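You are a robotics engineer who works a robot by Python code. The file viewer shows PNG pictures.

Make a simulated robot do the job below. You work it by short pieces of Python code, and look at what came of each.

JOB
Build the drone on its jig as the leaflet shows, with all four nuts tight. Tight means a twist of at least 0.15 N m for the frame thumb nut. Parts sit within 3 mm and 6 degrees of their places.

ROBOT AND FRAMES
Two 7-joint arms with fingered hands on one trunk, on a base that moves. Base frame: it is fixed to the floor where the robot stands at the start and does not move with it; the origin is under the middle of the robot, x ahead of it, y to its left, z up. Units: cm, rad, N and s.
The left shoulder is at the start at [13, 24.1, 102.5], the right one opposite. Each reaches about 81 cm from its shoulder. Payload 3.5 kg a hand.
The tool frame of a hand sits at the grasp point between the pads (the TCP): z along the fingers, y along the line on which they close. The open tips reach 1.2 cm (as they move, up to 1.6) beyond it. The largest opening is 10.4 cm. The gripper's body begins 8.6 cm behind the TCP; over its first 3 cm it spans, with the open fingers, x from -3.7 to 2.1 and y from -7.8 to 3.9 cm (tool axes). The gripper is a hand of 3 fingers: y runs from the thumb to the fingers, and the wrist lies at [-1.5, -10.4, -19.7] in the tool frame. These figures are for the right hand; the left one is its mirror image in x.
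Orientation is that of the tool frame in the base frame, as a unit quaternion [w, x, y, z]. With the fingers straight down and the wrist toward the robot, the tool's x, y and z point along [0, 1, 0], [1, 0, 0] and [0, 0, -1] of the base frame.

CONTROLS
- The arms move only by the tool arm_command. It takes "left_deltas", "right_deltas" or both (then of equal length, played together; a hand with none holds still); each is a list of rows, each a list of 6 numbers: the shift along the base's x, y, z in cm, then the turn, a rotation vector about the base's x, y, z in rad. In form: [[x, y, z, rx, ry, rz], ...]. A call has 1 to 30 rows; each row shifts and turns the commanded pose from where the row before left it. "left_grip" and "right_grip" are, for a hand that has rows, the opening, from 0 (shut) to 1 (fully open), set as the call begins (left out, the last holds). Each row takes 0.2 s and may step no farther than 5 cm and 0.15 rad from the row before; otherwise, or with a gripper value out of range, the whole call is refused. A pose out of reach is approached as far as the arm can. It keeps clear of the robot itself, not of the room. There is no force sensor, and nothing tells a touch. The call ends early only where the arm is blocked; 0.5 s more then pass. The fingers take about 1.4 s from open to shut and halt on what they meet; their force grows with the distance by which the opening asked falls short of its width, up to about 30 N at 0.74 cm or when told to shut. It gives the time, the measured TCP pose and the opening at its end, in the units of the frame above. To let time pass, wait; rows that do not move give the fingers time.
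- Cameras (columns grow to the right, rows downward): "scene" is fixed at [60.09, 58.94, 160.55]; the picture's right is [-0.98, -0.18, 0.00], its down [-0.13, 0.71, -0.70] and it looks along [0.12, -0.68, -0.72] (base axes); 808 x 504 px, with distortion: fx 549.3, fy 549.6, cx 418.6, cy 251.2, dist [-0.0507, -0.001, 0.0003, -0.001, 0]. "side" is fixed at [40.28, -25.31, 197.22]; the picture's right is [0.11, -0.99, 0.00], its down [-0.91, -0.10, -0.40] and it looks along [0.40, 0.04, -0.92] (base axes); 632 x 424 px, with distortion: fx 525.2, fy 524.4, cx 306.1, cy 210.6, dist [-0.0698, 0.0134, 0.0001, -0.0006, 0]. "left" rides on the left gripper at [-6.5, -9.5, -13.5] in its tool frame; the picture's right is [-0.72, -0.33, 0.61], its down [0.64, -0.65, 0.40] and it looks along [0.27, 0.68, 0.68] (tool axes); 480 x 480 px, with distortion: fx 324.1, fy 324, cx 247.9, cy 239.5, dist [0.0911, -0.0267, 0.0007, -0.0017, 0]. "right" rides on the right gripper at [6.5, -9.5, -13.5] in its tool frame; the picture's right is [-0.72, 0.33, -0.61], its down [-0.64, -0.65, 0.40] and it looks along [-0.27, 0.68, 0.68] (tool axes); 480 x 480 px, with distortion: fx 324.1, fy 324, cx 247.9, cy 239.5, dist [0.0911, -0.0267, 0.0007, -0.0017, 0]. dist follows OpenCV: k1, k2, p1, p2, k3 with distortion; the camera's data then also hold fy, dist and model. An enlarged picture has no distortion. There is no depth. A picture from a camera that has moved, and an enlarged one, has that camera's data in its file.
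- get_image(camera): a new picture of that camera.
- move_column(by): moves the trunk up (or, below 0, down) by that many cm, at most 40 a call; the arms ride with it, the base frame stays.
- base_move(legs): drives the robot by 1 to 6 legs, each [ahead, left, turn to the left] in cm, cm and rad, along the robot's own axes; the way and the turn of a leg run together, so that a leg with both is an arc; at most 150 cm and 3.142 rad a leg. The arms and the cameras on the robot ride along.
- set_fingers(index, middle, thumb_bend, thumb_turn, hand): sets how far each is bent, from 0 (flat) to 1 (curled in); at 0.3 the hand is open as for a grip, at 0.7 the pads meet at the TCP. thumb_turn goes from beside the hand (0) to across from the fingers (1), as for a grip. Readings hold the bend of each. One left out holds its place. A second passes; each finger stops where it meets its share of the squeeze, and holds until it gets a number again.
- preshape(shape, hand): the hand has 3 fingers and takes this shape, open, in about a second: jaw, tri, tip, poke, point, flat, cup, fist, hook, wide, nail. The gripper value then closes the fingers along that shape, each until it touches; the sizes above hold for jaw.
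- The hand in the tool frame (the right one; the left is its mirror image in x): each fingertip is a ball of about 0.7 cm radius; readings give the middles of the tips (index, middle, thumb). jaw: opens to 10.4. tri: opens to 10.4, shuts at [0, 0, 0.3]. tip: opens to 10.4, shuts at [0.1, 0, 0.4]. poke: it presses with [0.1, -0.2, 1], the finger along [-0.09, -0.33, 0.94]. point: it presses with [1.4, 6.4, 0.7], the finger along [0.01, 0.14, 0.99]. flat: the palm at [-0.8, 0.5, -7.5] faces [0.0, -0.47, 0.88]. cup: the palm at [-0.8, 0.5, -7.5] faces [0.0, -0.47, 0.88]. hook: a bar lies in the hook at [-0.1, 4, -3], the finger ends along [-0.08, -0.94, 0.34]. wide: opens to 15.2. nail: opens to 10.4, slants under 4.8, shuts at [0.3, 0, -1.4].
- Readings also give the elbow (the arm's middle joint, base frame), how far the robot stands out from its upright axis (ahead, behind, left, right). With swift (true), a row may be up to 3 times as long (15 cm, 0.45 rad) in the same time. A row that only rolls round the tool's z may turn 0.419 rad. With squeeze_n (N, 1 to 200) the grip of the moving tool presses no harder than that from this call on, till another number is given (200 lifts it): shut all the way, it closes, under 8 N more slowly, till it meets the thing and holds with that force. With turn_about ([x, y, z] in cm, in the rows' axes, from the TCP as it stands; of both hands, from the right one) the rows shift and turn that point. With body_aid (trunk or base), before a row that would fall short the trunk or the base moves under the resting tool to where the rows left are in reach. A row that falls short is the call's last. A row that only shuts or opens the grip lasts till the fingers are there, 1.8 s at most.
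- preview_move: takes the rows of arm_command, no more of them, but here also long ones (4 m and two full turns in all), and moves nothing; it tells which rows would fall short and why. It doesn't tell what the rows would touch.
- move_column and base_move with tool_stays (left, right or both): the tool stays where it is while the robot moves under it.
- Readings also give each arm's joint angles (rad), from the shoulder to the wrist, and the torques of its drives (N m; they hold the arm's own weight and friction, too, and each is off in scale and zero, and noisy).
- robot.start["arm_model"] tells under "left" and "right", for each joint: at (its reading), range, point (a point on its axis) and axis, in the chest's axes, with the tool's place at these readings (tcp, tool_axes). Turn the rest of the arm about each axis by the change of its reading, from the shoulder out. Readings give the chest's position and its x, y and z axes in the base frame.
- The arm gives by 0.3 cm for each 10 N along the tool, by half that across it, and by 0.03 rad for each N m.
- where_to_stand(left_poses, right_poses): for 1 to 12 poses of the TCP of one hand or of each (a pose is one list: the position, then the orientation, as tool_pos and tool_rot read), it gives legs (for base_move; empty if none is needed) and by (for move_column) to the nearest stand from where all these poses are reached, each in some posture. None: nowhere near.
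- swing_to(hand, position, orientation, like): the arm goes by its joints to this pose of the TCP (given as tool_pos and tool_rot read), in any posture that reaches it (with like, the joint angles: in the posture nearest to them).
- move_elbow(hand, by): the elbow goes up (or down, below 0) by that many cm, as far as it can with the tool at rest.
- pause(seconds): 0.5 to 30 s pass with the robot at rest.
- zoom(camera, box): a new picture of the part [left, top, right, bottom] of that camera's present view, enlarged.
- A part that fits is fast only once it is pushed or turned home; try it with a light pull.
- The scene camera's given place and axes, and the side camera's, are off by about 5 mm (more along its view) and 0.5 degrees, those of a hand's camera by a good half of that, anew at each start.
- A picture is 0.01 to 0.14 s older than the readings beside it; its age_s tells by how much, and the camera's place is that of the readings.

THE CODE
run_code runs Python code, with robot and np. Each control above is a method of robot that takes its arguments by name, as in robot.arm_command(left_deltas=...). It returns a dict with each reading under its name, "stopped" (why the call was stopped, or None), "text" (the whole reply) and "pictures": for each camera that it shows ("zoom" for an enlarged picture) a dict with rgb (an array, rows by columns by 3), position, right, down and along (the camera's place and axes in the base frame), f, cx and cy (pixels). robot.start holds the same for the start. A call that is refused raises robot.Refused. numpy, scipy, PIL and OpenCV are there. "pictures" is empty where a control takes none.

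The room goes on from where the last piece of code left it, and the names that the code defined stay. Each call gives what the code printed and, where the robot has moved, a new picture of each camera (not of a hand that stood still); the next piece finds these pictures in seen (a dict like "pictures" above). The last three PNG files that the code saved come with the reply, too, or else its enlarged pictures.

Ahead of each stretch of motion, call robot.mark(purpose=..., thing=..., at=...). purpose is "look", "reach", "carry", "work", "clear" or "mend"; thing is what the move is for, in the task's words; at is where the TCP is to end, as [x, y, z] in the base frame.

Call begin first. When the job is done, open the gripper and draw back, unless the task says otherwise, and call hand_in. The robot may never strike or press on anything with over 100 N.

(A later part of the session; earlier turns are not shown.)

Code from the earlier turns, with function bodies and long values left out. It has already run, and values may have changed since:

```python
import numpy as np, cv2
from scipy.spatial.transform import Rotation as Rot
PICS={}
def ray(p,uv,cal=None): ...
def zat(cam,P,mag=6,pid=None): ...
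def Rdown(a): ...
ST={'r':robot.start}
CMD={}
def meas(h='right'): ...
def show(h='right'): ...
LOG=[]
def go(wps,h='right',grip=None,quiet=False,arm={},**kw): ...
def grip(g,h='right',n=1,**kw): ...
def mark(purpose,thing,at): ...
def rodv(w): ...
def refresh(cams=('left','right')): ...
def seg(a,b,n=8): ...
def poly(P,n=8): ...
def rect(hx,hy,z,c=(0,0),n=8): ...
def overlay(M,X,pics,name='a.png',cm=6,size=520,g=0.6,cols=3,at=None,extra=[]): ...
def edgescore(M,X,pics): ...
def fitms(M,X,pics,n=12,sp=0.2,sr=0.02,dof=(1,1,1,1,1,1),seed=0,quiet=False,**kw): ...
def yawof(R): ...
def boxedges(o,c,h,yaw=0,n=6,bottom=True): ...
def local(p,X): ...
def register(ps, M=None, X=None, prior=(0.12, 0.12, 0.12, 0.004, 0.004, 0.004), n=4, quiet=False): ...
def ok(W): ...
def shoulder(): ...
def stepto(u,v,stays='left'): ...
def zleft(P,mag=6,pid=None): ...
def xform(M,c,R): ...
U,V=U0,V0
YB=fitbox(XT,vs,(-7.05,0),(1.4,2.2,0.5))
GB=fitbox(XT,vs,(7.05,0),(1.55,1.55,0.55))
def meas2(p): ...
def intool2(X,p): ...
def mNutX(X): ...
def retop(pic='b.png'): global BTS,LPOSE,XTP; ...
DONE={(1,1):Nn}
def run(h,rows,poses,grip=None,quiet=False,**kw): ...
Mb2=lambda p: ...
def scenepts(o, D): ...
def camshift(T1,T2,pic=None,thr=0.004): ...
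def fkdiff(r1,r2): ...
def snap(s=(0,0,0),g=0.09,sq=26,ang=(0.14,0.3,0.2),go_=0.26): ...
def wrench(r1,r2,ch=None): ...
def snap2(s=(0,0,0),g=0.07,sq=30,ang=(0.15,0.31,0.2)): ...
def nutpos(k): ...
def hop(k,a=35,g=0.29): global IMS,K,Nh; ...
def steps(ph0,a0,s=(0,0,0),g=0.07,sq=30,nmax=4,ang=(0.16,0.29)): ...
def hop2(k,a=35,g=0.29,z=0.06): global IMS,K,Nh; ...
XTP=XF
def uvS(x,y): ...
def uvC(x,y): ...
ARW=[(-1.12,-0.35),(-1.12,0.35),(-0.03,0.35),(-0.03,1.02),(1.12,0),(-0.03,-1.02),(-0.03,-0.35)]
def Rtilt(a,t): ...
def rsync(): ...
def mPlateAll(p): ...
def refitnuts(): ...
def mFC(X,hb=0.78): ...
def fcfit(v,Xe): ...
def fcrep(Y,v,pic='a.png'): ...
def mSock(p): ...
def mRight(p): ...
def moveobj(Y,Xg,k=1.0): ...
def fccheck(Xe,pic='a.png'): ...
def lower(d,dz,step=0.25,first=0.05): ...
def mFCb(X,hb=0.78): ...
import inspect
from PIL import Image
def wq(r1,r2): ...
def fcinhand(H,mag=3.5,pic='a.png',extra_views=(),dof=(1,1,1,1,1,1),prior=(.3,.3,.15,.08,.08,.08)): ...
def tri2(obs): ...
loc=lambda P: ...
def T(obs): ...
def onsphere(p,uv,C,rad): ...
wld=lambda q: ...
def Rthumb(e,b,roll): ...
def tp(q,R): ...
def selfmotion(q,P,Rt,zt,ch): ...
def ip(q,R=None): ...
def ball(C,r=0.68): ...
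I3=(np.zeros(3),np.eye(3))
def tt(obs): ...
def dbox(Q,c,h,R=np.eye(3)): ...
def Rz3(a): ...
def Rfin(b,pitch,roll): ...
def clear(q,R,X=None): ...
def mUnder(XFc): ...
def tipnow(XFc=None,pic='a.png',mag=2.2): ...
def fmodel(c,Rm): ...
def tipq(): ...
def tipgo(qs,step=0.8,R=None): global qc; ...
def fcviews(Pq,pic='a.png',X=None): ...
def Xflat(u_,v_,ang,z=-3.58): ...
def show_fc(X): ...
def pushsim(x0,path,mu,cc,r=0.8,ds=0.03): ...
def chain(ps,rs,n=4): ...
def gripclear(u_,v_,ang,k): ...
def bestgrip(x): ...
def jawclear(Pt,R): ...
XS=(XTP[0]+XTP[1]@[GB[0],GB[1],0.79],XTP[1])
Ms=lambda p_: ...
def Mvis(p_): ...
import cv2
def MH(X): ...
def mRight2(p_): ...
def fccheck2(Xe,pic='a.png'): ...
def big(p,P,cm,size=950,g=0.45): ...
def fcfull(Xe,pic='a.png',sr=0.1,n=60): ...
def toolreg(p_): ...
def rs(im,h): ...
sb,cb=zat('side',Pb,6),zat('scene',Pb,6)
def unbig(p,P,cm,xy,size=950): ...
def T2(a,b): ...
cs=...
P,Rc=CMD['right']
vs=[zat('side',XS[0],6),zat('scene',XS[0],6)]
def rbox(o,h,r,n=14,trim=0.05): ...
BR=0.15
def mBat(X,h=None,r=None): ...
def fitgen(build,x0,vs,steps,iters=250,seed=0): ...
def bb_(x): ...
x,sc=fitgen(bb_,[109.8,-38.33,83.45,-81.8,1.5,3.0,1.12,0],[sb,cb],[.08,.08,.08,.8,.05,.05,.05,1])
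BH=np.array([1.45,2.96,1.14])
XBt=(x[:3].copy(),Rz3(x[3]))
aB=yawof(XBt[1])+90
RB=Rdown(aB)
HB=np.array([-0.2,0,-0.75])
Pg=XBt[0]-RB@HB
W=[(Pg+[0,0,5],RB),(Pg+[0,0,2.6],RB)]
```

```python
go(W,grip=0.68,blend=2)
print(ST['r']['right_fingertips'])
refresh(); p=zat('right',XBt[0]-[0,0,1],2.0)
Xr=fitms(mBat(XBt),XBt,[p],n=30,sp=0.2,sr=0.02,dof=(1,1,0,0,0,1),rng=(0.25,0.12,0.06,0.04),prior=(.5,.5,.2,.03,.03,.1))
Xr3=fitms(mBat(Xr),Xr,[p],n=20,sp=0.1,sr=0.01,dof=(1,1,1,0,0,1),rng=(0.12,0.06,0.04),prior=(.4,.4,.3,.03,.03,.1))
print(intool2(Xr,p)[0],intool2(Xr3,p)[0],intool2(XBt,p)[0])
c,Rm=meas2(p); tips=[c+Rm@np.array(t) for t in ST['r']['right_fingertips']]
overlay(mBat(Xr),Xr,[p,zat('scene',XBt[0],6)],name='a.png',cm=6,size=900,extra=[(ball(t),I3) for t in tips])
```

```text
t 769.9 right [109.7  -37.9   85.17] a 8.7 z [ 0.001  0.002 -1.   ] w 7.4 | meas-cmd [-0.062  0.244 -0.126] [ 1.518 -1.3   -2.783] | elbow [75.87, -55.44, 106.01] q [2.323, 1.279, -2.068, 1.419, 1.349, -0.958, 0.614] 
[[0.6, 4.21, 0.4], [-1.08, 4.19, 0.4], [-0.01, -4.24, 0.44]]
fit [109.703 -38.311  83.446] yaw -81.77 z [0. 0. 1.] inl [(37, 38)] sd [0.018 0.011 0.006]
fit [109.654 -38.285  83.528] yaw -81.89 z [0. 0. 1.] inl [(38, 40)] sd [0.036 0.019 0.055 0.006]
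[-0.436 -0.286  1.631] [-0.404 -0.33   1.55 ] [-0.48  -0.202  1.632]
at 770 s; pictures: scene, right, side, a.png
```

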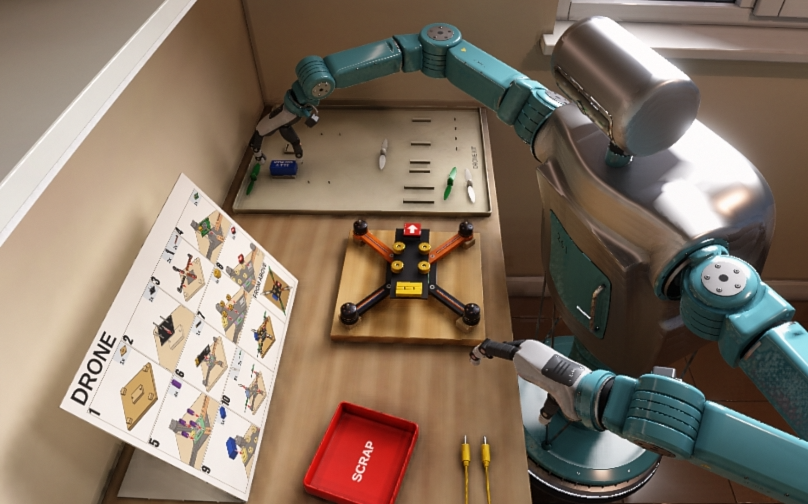

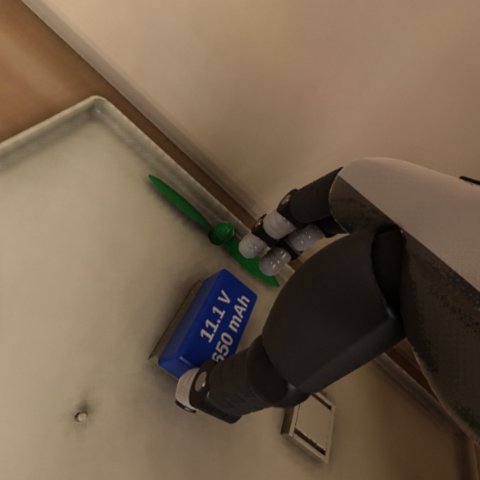

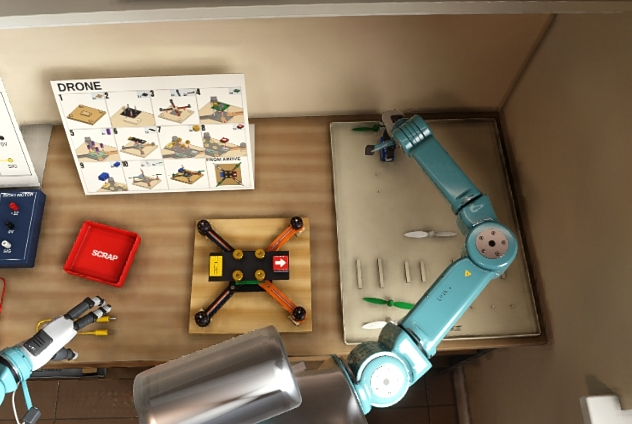

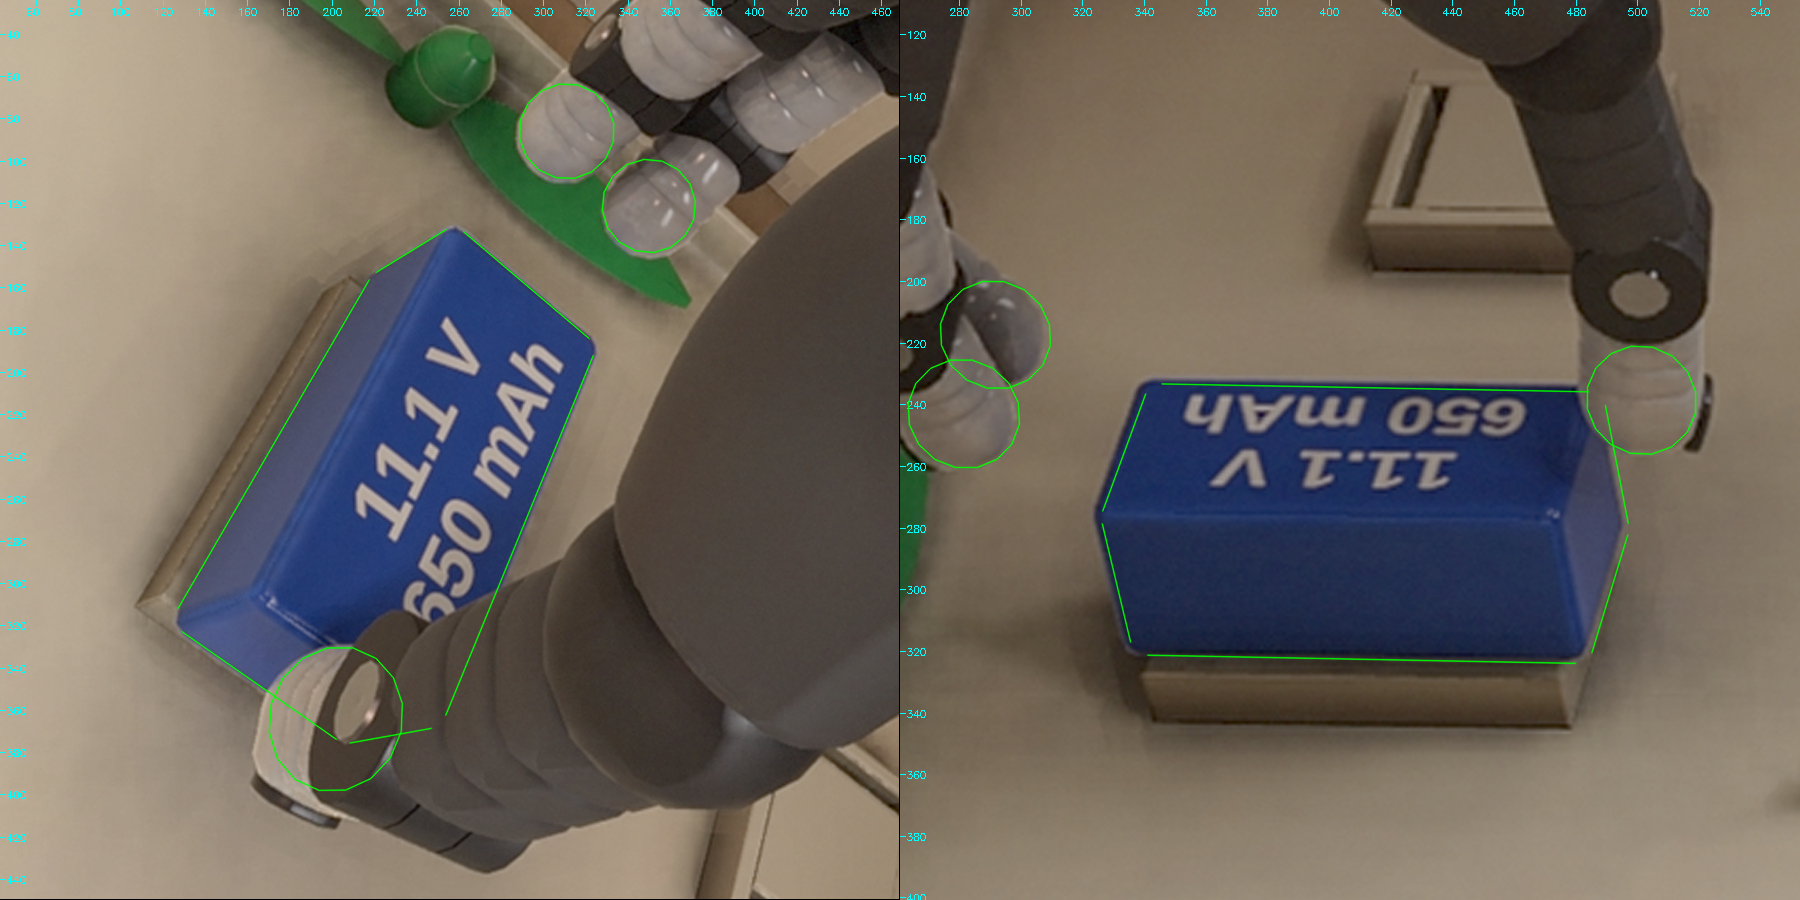

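```python
HB=np.array([-0.2,0,-0.5]); H=0.5*(intool2(Xr,p)[0]+intool2(Xr3,p)[0]); d=Rm@(H-HB); P,Rc=CMD['right']; Rn=Rz3(-0.3)@Rc
go([(P+d*[1,1,0.3],Rn),(P+d,Rn)],step=1.0,blend=0.3,quiet=True)
grip(0.46,squeeze_n=15)
ref=LOG[-1]
refresh(); p=zat('right',XBt[0]-[0,0,1],2.0)
Xr=fitms(mBat(Xr),Xr,[p],n=30,sp=0.1,sr=0.02,dof=(1,1,0,0,0,1),rng=(0.15,0.1,0.06,0.04),prior=(.5,.5,.2,.03,.03,.1)); HB0=intool2(Xr,p); print(HB0)
mark('carry','blue battery',wld((YB[0],0,0.77+2.28-0.5)))
P,Rc=CMD['right']
rows=[[0,0,.25,0,0,0],[0,0,.4,0,0,0],[0,0,.5,0,0,0],[0,0,.65,0,0,0]]; poses=[(P,Rc)]+[(P+[0,0,z_],Rc) for z_ in(.25,.65,1.15,1.8)]
run('right',rows,poses); print(wq(LOG[-1],ref),ST['r']['right_fingertips'])
refresh(); P_,R_=meas(); p=zat('right',P_+R_@HB0[0]+[0,0,-1.5],1.8); c,Rm=meas2(p); Xe=(c+Rm@HB0[0],Rm@HB0[1])
overlay(mBat(Xe),Xe,[p,zat('scene',Xe[0]-[0,0,2],6)],name='a.png',cm=5,size=900,at=Xe[0]-[0,0,2])
```

```text
t 772.5 right [109.44 -38.32  83.04] a 8.7 z [ 0.001  0.002 -1.   ] w 5.46 | meas-cmd [-0.057  0.087 -0.165] [ 1.515 -1.304  2.453] | elbow [75.2, -55.62, 105.95] q [2.292, 1.293, -2.101, 1.435, 1.328, -0.899, 0.642] 
  tips [[0.6, 3.5, 0.39], [-1.14, 3.43, 0.43], [0.02, -3.51, 0.34]] [0.49, 0.49, 0.49, 1.0]
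fit [109.562 -38.272  83.446] yaw -82.47 z [0. 0. 1.] inl [(41, 42)] sd [0.02  0.01  0.006]
(array([-0.001, -0.007, -0.444]), array([[-1.   , -0.017,  0.001],
       [-0.017,  1.   ,  0.002],
       [-0.001,  0.002, -1.   ]]))
t 773.7 right [109.4  -38.44  84.95] a 8.7 z [ 0.001  0.002 -1.   ] w 5.29 | meas-cmd [-0.097 -0.033 -0.055] [ 1.515 -1.304  2.453] | elbow [75.54, -55.95, 106.11] q [2.318, 1.3, -2.077, 1.436, 1.339, -0.948, 0.618] 
t 773.7 force on hand (tool) [-0.2 -3.   0.5] Tz 0.04 +- 0.08 res [-0.1 -1.8 -0.  -0.8  0.  -0.6 -0.1] dtau [ 0.66 -1.42  0.65 -0.67 -0.27  0.41  0.05] tips [[0.54, 3.23, 0.38], [-1.13, 3.25, 0.37], [0.03, -3.56, 0.27]] [[0.54, 3.23, 0.38], [-1.13, 3.25, 0.37], [0.03, -3.56, 0.27]]
at 774 s; pictures: scene, right, side, a.png
```

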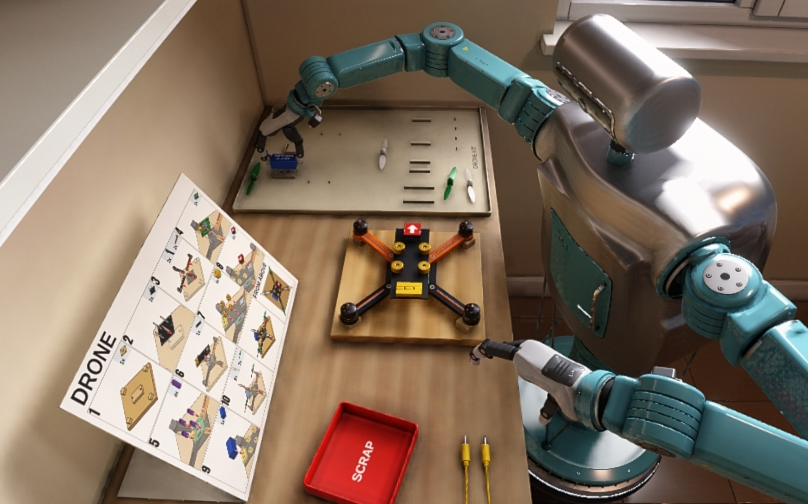

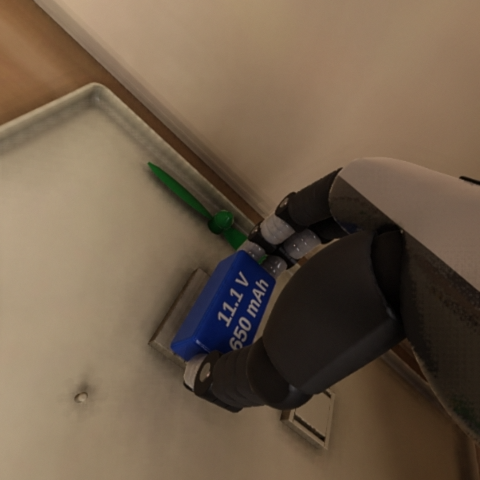

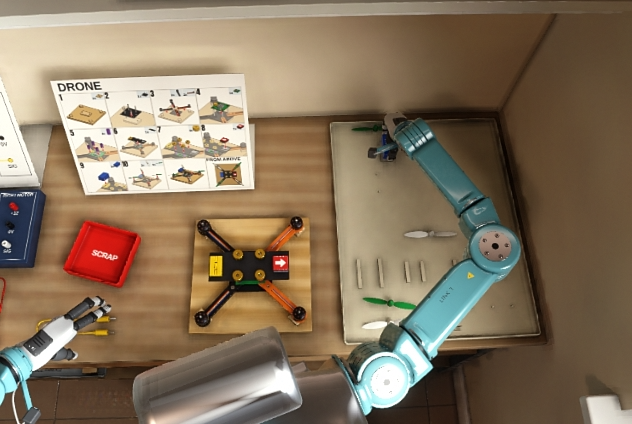

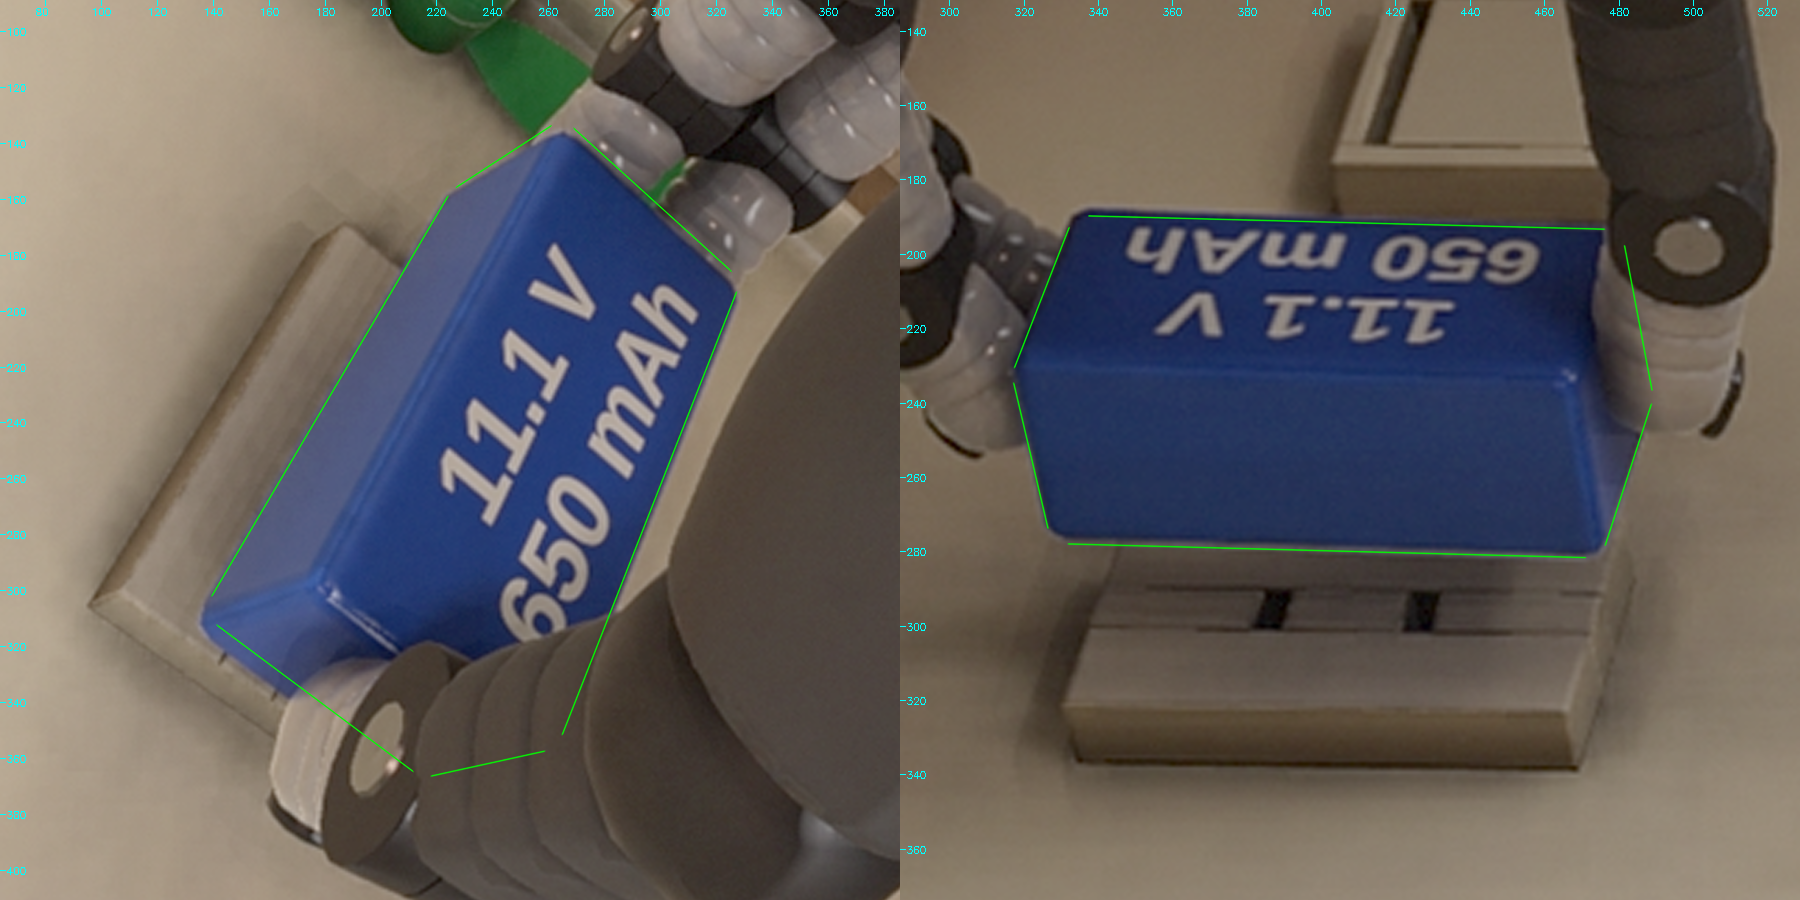

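```python
cb2=zat('scene',Xe[0]-[0,0,2],6); Pq=Xe[0]-[0,0,2]
for xy in [(1274-900,610),(1422-900,611)]:
    uv=unbig(cb2,Pq,5,xy,900); o,d_=ray(cb2,uv); S_=o+d_*(81.17-o[2])/d_[2]; print(XBt[1].T@(S_-XBt[0]))
Yb=fitms(mBat(Xe),Xe,[p,cb2],n=40,sp=0.08,sr=0.015,rng=(0.15,0.1,0.06,0.04),prior=(.3,.3,.3,.04,.04,.04)); HB1=intool2(Yb,p); print(HB1)
retop(pic='b.png')
XY=(wld((YB[0],YB[1],0.77)),Rz3(yawof(XTP[1])))
lz=zleft(Xe[0]-[0,0,2],6); Image.fromarray(big(lz,Xe[0]-[0,0,2],5,g=0.5)).save('a.png')
```

```text
[-0.128  0.75  -2.276]
[-0.113 -0.849 -2.276]
fit [109.386 -38.471  85.242] yaw -82.91 z [ 0.005 -0.037  0.999] inl [(33, 36), (45, 46)] sd [0.025 0.031 0.024 0.017 0.012 0.009]
(array([-0.032, -0.035, -0.499]), array([[-0.999, -0.026, -0.037],
       [-0.026,  1.   ,  0.002],
       [ 0.037,  0.003, -0.999]]))
fit [73.814 -9.205 87.102] yaw -81.79 z [ 0.001 -0.     1.   ] inl [(131, 164), (147, 170)] sd [0.006 0.007 0.012 0.002 0.005 0.001]
reg left [-0.094  0.132  0.089] [-3.099 -3.82  -1.321] score 0.135
at 774 s; pictures: b.png, a.png
```

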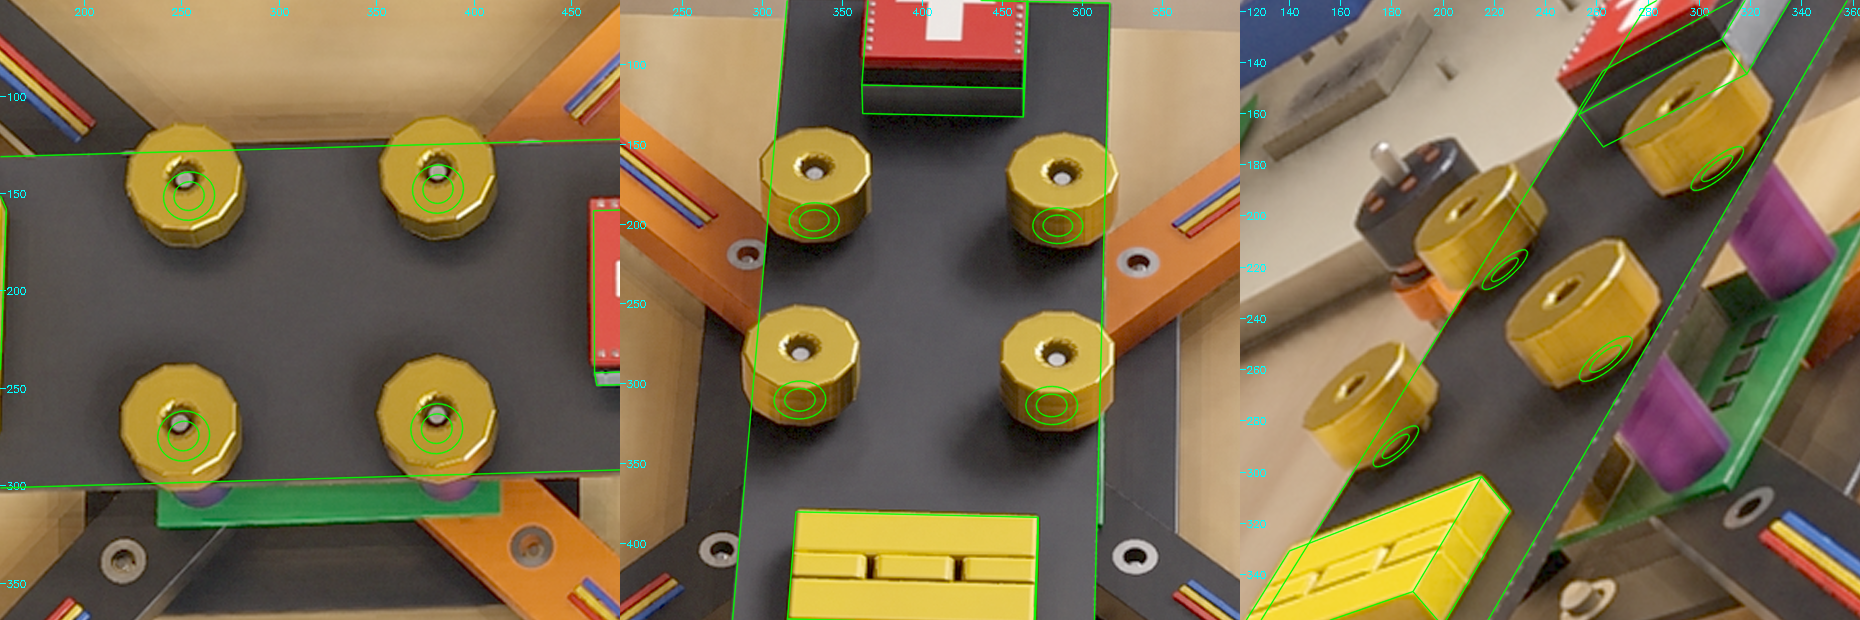

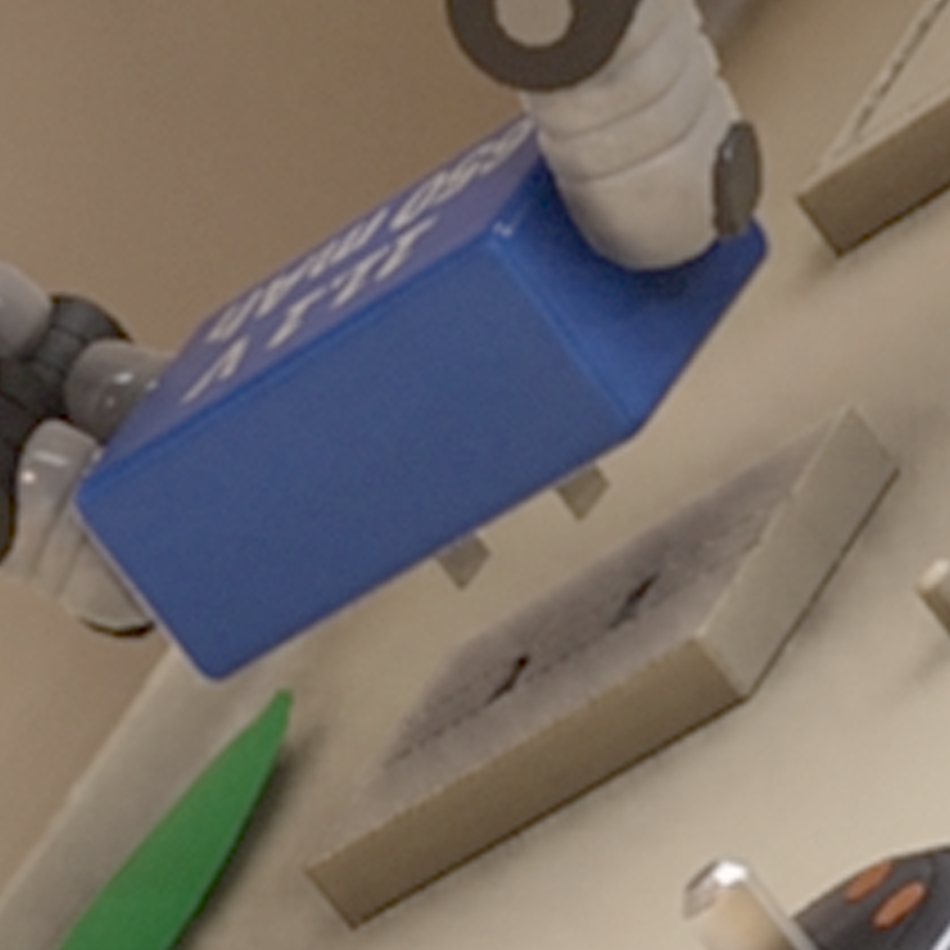

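```python
BL=0.8
Xg=(XY[0]+[0,0,2*BH[2]+BL+0.55],XY[1])
Yb=(Yb[0],rodv(0.5*Rot.from_matrix(Yb[1]@Rz3(yawof(Yb[1])).T).as_rotvec())@Rz3(yawof(Yb[1])))
Pt,Rt=moveobj(Yb,Xg); P,Rc=CMD['right']
uvw=lambda u_,v_,z_:np.r_[(np.array(U)[:2]*u_+np.array(V)[:2]*v_),z_]
W=[(P+[-0.5,0.5,4.5],Rc),(uvw(40,86,94),Rt),(Pt+XTP[1]@[4,0.7,2.8],Rt),(Pt+[0,0,1.0],Rt),(Pt,Rt)]
if ok(W):
    go(W); print(ST['r']['right_fingertips'])
    refresh(); P_,R_=meas(); pc=zat('right',P_+R_@HB1[0]-[0,0,1.5],1.8); c,Rm=meas2(pc); Xe=(c+Rm@HB1[0],Rm@HB1[1])
    C=Xe[0]-[0,0,2]; vs=[pc,zleft(C,5),zat('scene',C,6),zat('side',C,6)]
    mY=lambda p_:boxedges(local(p_,XTP),(YB[0],YB[1],YB[4]),YB[2:],0,14)
    overlay(mBat(Xe),Xe,vs,name='a.png',cm=4.5,size=800,cols=2,at=C,extra=[(mY,XTP)])
```

```text
17 rows: every row is in reach
elbow min z 106 max u 68 end [ 80. -27. 107.] min margins [ 0.67  0.69  0.56  0.21  1.53 -0.02  0.99] q end [ 2.02  0.29 -1.41  2.08  1.21 -2.03  2.01]
t 777.5 right [72.82 -1.86 91.26] a 9.7 z [ 0.003 -0.018 -1.   ] w 5.27 | meas-cmd [-0.087  0.175 -0.008] [ 0.231 -0.01   0.14 ] | elbow [76.37, -27.96, 118.55] q [2.484, 0.255, -1.82, 2.07, 1.499, -1.58, 2.115] 
[[0.58, 3.19, 0.38], [-1.13, 3.25, 0.37], [0.0, -3.7, 0.28]]
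at 777 s; pictures: scene, right, side, a.png
```

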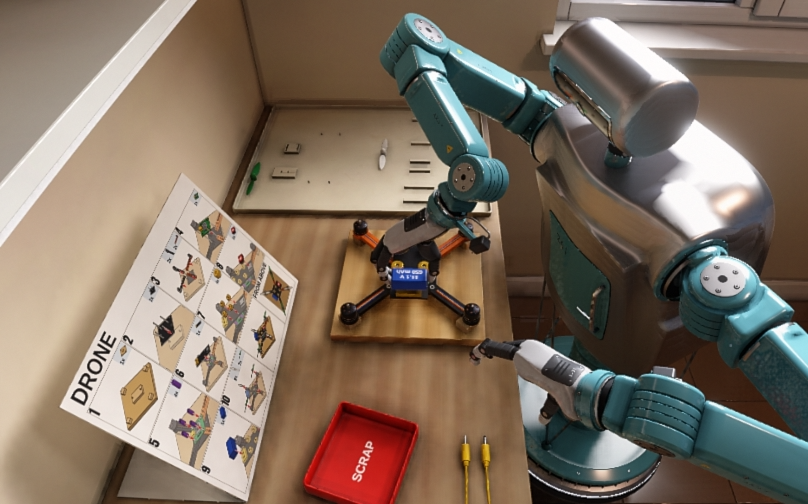

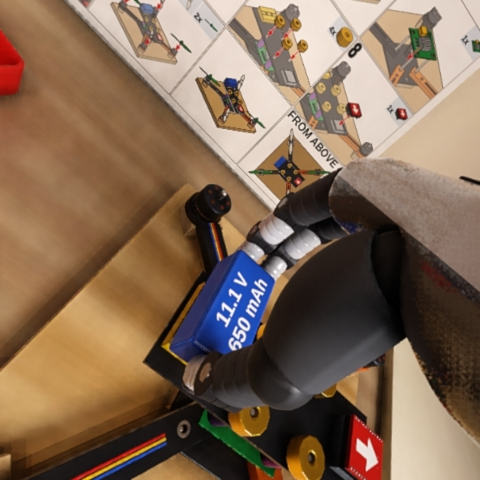

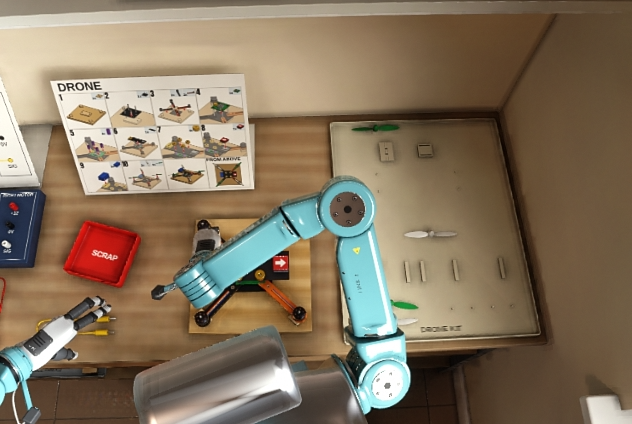

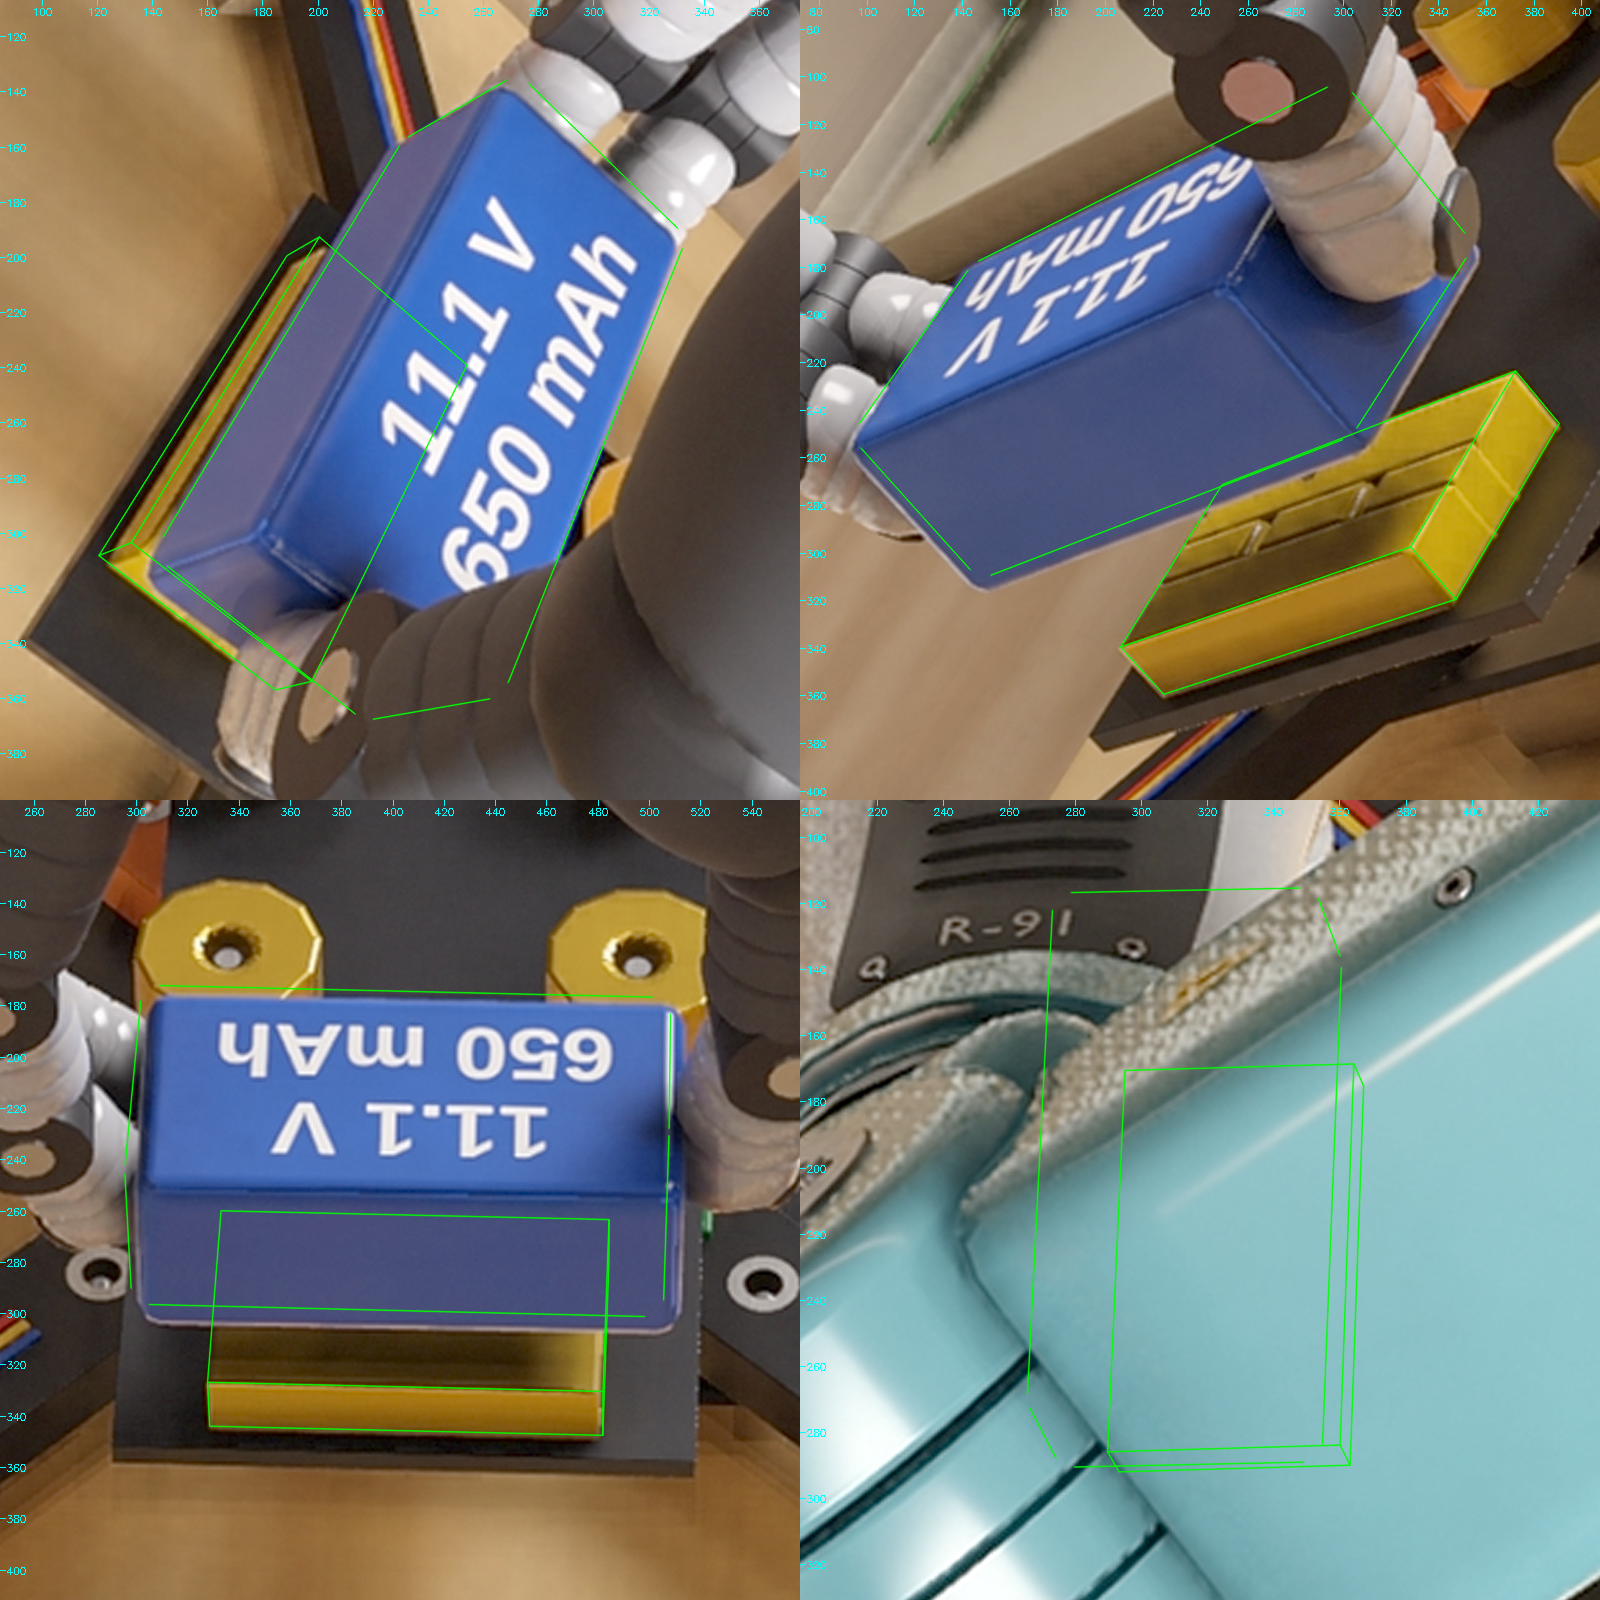

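```python
def nutsM(p_,ks): return [m for kk in ks for m in xform(mNutX((DONE[kk],np.eye(3)))(p_),XTP[1].T@(DONE[kk]-XTP[0]),np.eye(3))]
print({k:loc(v_).round(2) for k,v_ in DONE.items()})
def mLeftY(p_):
    o=local(p_,XTP); x0,x1,y0,y1,zt=YB[0]-YB[2],YB[0]+YB[2],YB[1]-YB[3],YB[1]+YB[3],2*YB[4]
    return [seg((x0,y0,zt),(x0,y1,zt),16),seg((x0,y0,0),(x0,y1,0),16),seg((x0,y0,0),(x1,y0,0),10),seg((x0,y0,zt),(x1,y0,zt),10),seg((x0,y0,0),(x0,y0,zt),4),seg((x0,y1,0),(x0,y1,zt),4),seg((x1,y0,0),(x1,y0,zt),4),
            seg((-8.8,-3.3,-0.3),(-8.8,3.3,-0.3),16),seg((-8.8,-3.3,-0.3),(8.8,-3.3,-0.3),30),seg((-8.8,-3.3,0),(8.8,-3.3,0),30)]
def mRightY(p_):
    x0,x1,y0,y1,zt=YB[0]-YB[2],YB[0]+YB[2],YB[1]-YB[3],YB[1]+YB[3],2*YB[4]
    return [seg((x0,y0,0),(x0,y1,0),16),seg((x0,y0,0),(x0+1.2,y0,0),6),seg((-8.8,-3.3,0),(-8.8,3.3,0),24),seg((-8.8,-3.3,0),(-6.5,-3.3,0),10),seg((-8.8,-3.3,-.3),(-6.5,-3.3,-.3),10),seg((-4,-3.3,0),(3,-3.3,0),16)]+xform(poly([(x_,y_,0) for x_,y_ in ARW],3),np.array([GB[0],GB[1],0.79+0.79]),np.eye(3))
def batcheck(Xe,pic='a.png',usr=True):
    refresh(); C=Xe[0]-[0,0,2]; v={'r':zat('right',C,1.8),'l':zleft(C,5),'c':zat('scene',C,6)}
    lb=zleft(wld((-2,-2,0)),3.0); register([v['l'],lb],mLeftY,XTP,prior=(.08,.08,.08,.002,.002,.002),n=8)
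    rb=zat('right',wld((-3,-1,0)),1.0); register([v['r'],rb],mRightY,XTP,prior=(.2,.2,.2,.004,.004,.004),n=24)
    Y=fitms(mBat(Xe),Xe,[v[c] for c in ('lcr' if usr else 'lc')],n=30,sp=0.1,sr=0.012,rng=(0.15,0.08,0.05,0.04),prior=(.2,.2,.2,.03,.03,.03))
    B=XY[1].T@(Y[0]-(2*BH[2]+BL)*Y[1][:,2]-XY[0]); w=Rot.from_matrix(XY[1].T@Y[1]).as_rotvec(); print('blade tips - slots',B,'turn',np.degrees(w))
    bl=[s_ for sy in(1,-1) for s_ in rect(0.22,0.001,-2*BH[2]-BL,n=2) ]
    bl=[seg((sx*0.22,sy*0.8,-2*BH[2]),(sx*0.22,sy*0.8,-2*BH[2]-BL)) for sx in(1,-1) for sy in(1,-1)]
    if pic: overlay(mBat(Y),Y,list(v.values()),name=pic,cm=4.2,size=660,at=C,extra=[(mY,XTP),(bl,Y)])
    return Y,v,B
Y,v,B=batcheck((Xe[0]+XTP[1]@[-0.15,-0.15,-0.05],Xe[1]))
def bb2(x):
    X=(Y[0]+x[:3],rodv(np.radians(x[3:6]))@Y[1]); return mBat(X,x[6:9]),X
x,sc=fitgen(bb2,[0,0,0,0,0,0,*BH],list(v.values()),[.04,.04,.04,.5,.5,.5,.03,.03,.03]); print(x,sc)
```

```text
{(1, 1): array([2.52, 2.22, 1.38]), (-1, -1): array([-2.32, -2.49,  1.36]), (1, -1): array([ 2.46, -2.56,  1.36]), (-1, 1): array([-2.25,  2.29,  1.38])}
reg left [ 0.241 -0.189 -0.114] [0.726 2.143 0.927] score 0.145
reg right [0.004 0.144 0.037] [2.64  6.406 2.851] score 0.169
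fit [72.717 -1.866 91.617] yaw -80.86 z [-0.019  0.017  1.   ] inl [(42, 44), (41, 44), (34, 38)] sd [0.013 0.017 0.011 0.01  0.005 0.005]
blade tips - slots [-0.18   0.006  0.663] turn [ 0.929 -1.142  0.947]
[-0.018 -0.008 -0.003 -0.006 -0.087 -0.088  1.478  2.989  1.132] 0.17535008
at 777 s; pictures: a.png
```

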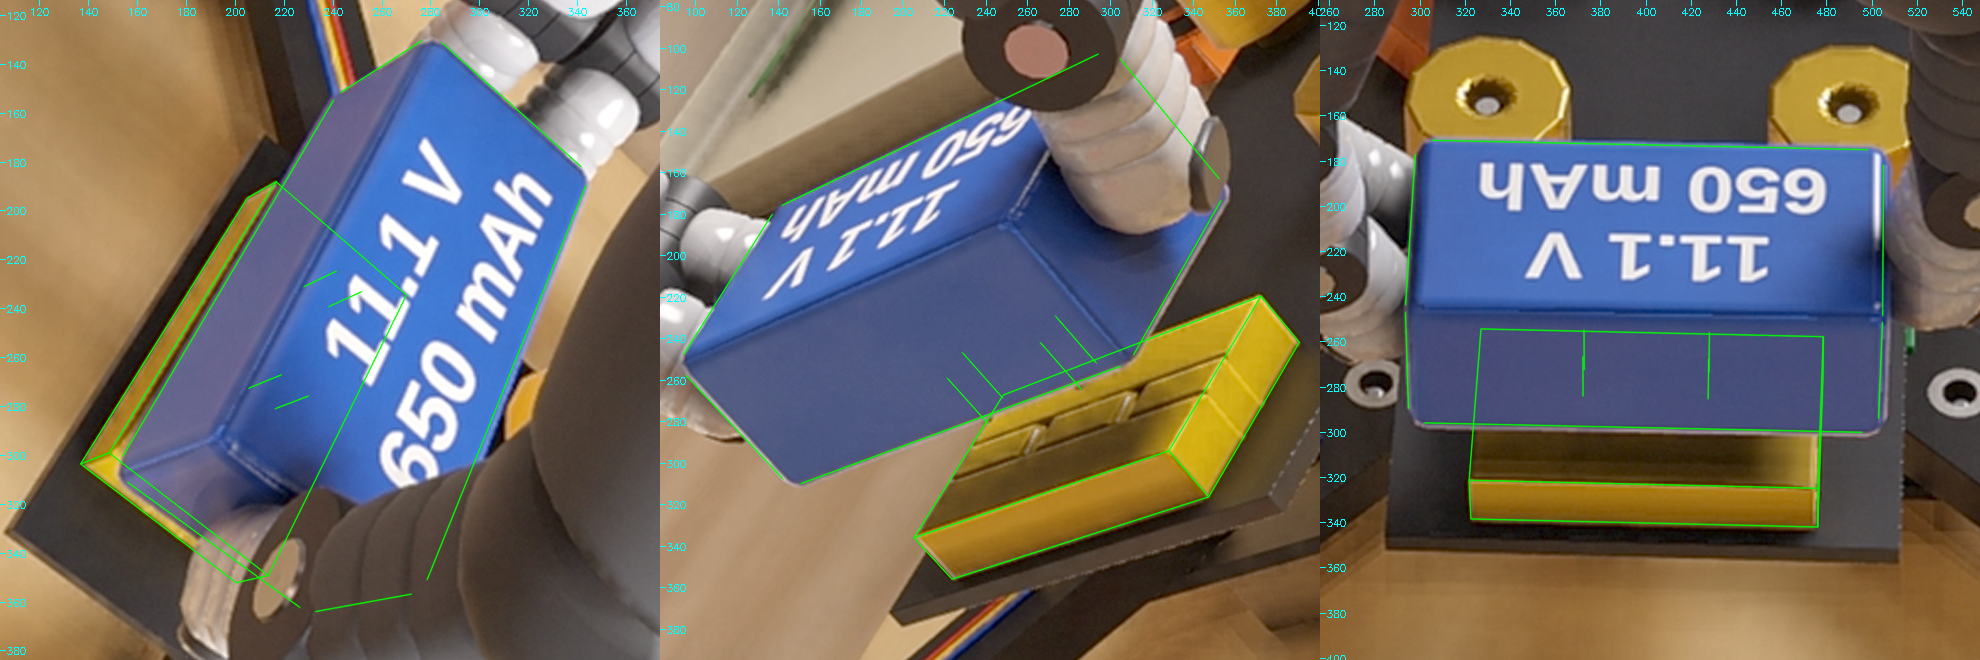

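```python
BH=np.array([1.48,2.99,1.13]); Y=(Y[0]+x[:3],Y[1])
Xg=(XY[0]+[0,0,2*BH[2]+BL+0.17],XY[1])
def moveobj2(Y,Xg,c,k=0.8):
    P,Rc=CMD['right']; D=rodv(k*Rot.from_matrix(Xg[1]@Y[1].T).as_rotvec()); tip=Y[0]-Y[1][:,2]*TIPD; tg=Xg[0]-Xg[1][:,2]*TIPD
    return P+(tg-(c+D@(tip-c))),D@Rc
TIPD=2*BH[2]+BL
Pt,Rt=moveobj2(Y,Xg,meas2(v['r'])[0])
go([(Pt,Rt)],step=0.3); ref=LOG[-1]
Y,v,B=batcheck(Xg)
```

```text
t 778.6 right [72.87 -2.26 90.63] a 9.2 z [-0.009 -0.008 -1.   ] w 5.27 | meas-cmd [-0.114 -0.016 -0.126] [-3.334 -2.993  6.109] | elbow [76.85, -28.58, 117.91] q [2.471, 0.276, -1.827, 2.093, 1.487, -1.571, 2.133] 
reg left [ 0.286 -0.192 -0.148] [0.353 2.278 2.52 ] score 0.148
reg right [0.041 0.086 0.01 ] [5.067 5.343 4.913] score 0.168
fit [72.828 -2.307 90.983] yaw -81.48 z [-0.017  0.012  1.   ] inl [(39, 41), (28, 43), (35, 37)] sd [0.013 0.018 0.011 0.01  0.005 0.005]
blade tips - slots [0.256 0.05  0.048] turn [ 0.891 -0.833  0.322]
at 779 s; pictures: scene, right, side, a.png
```

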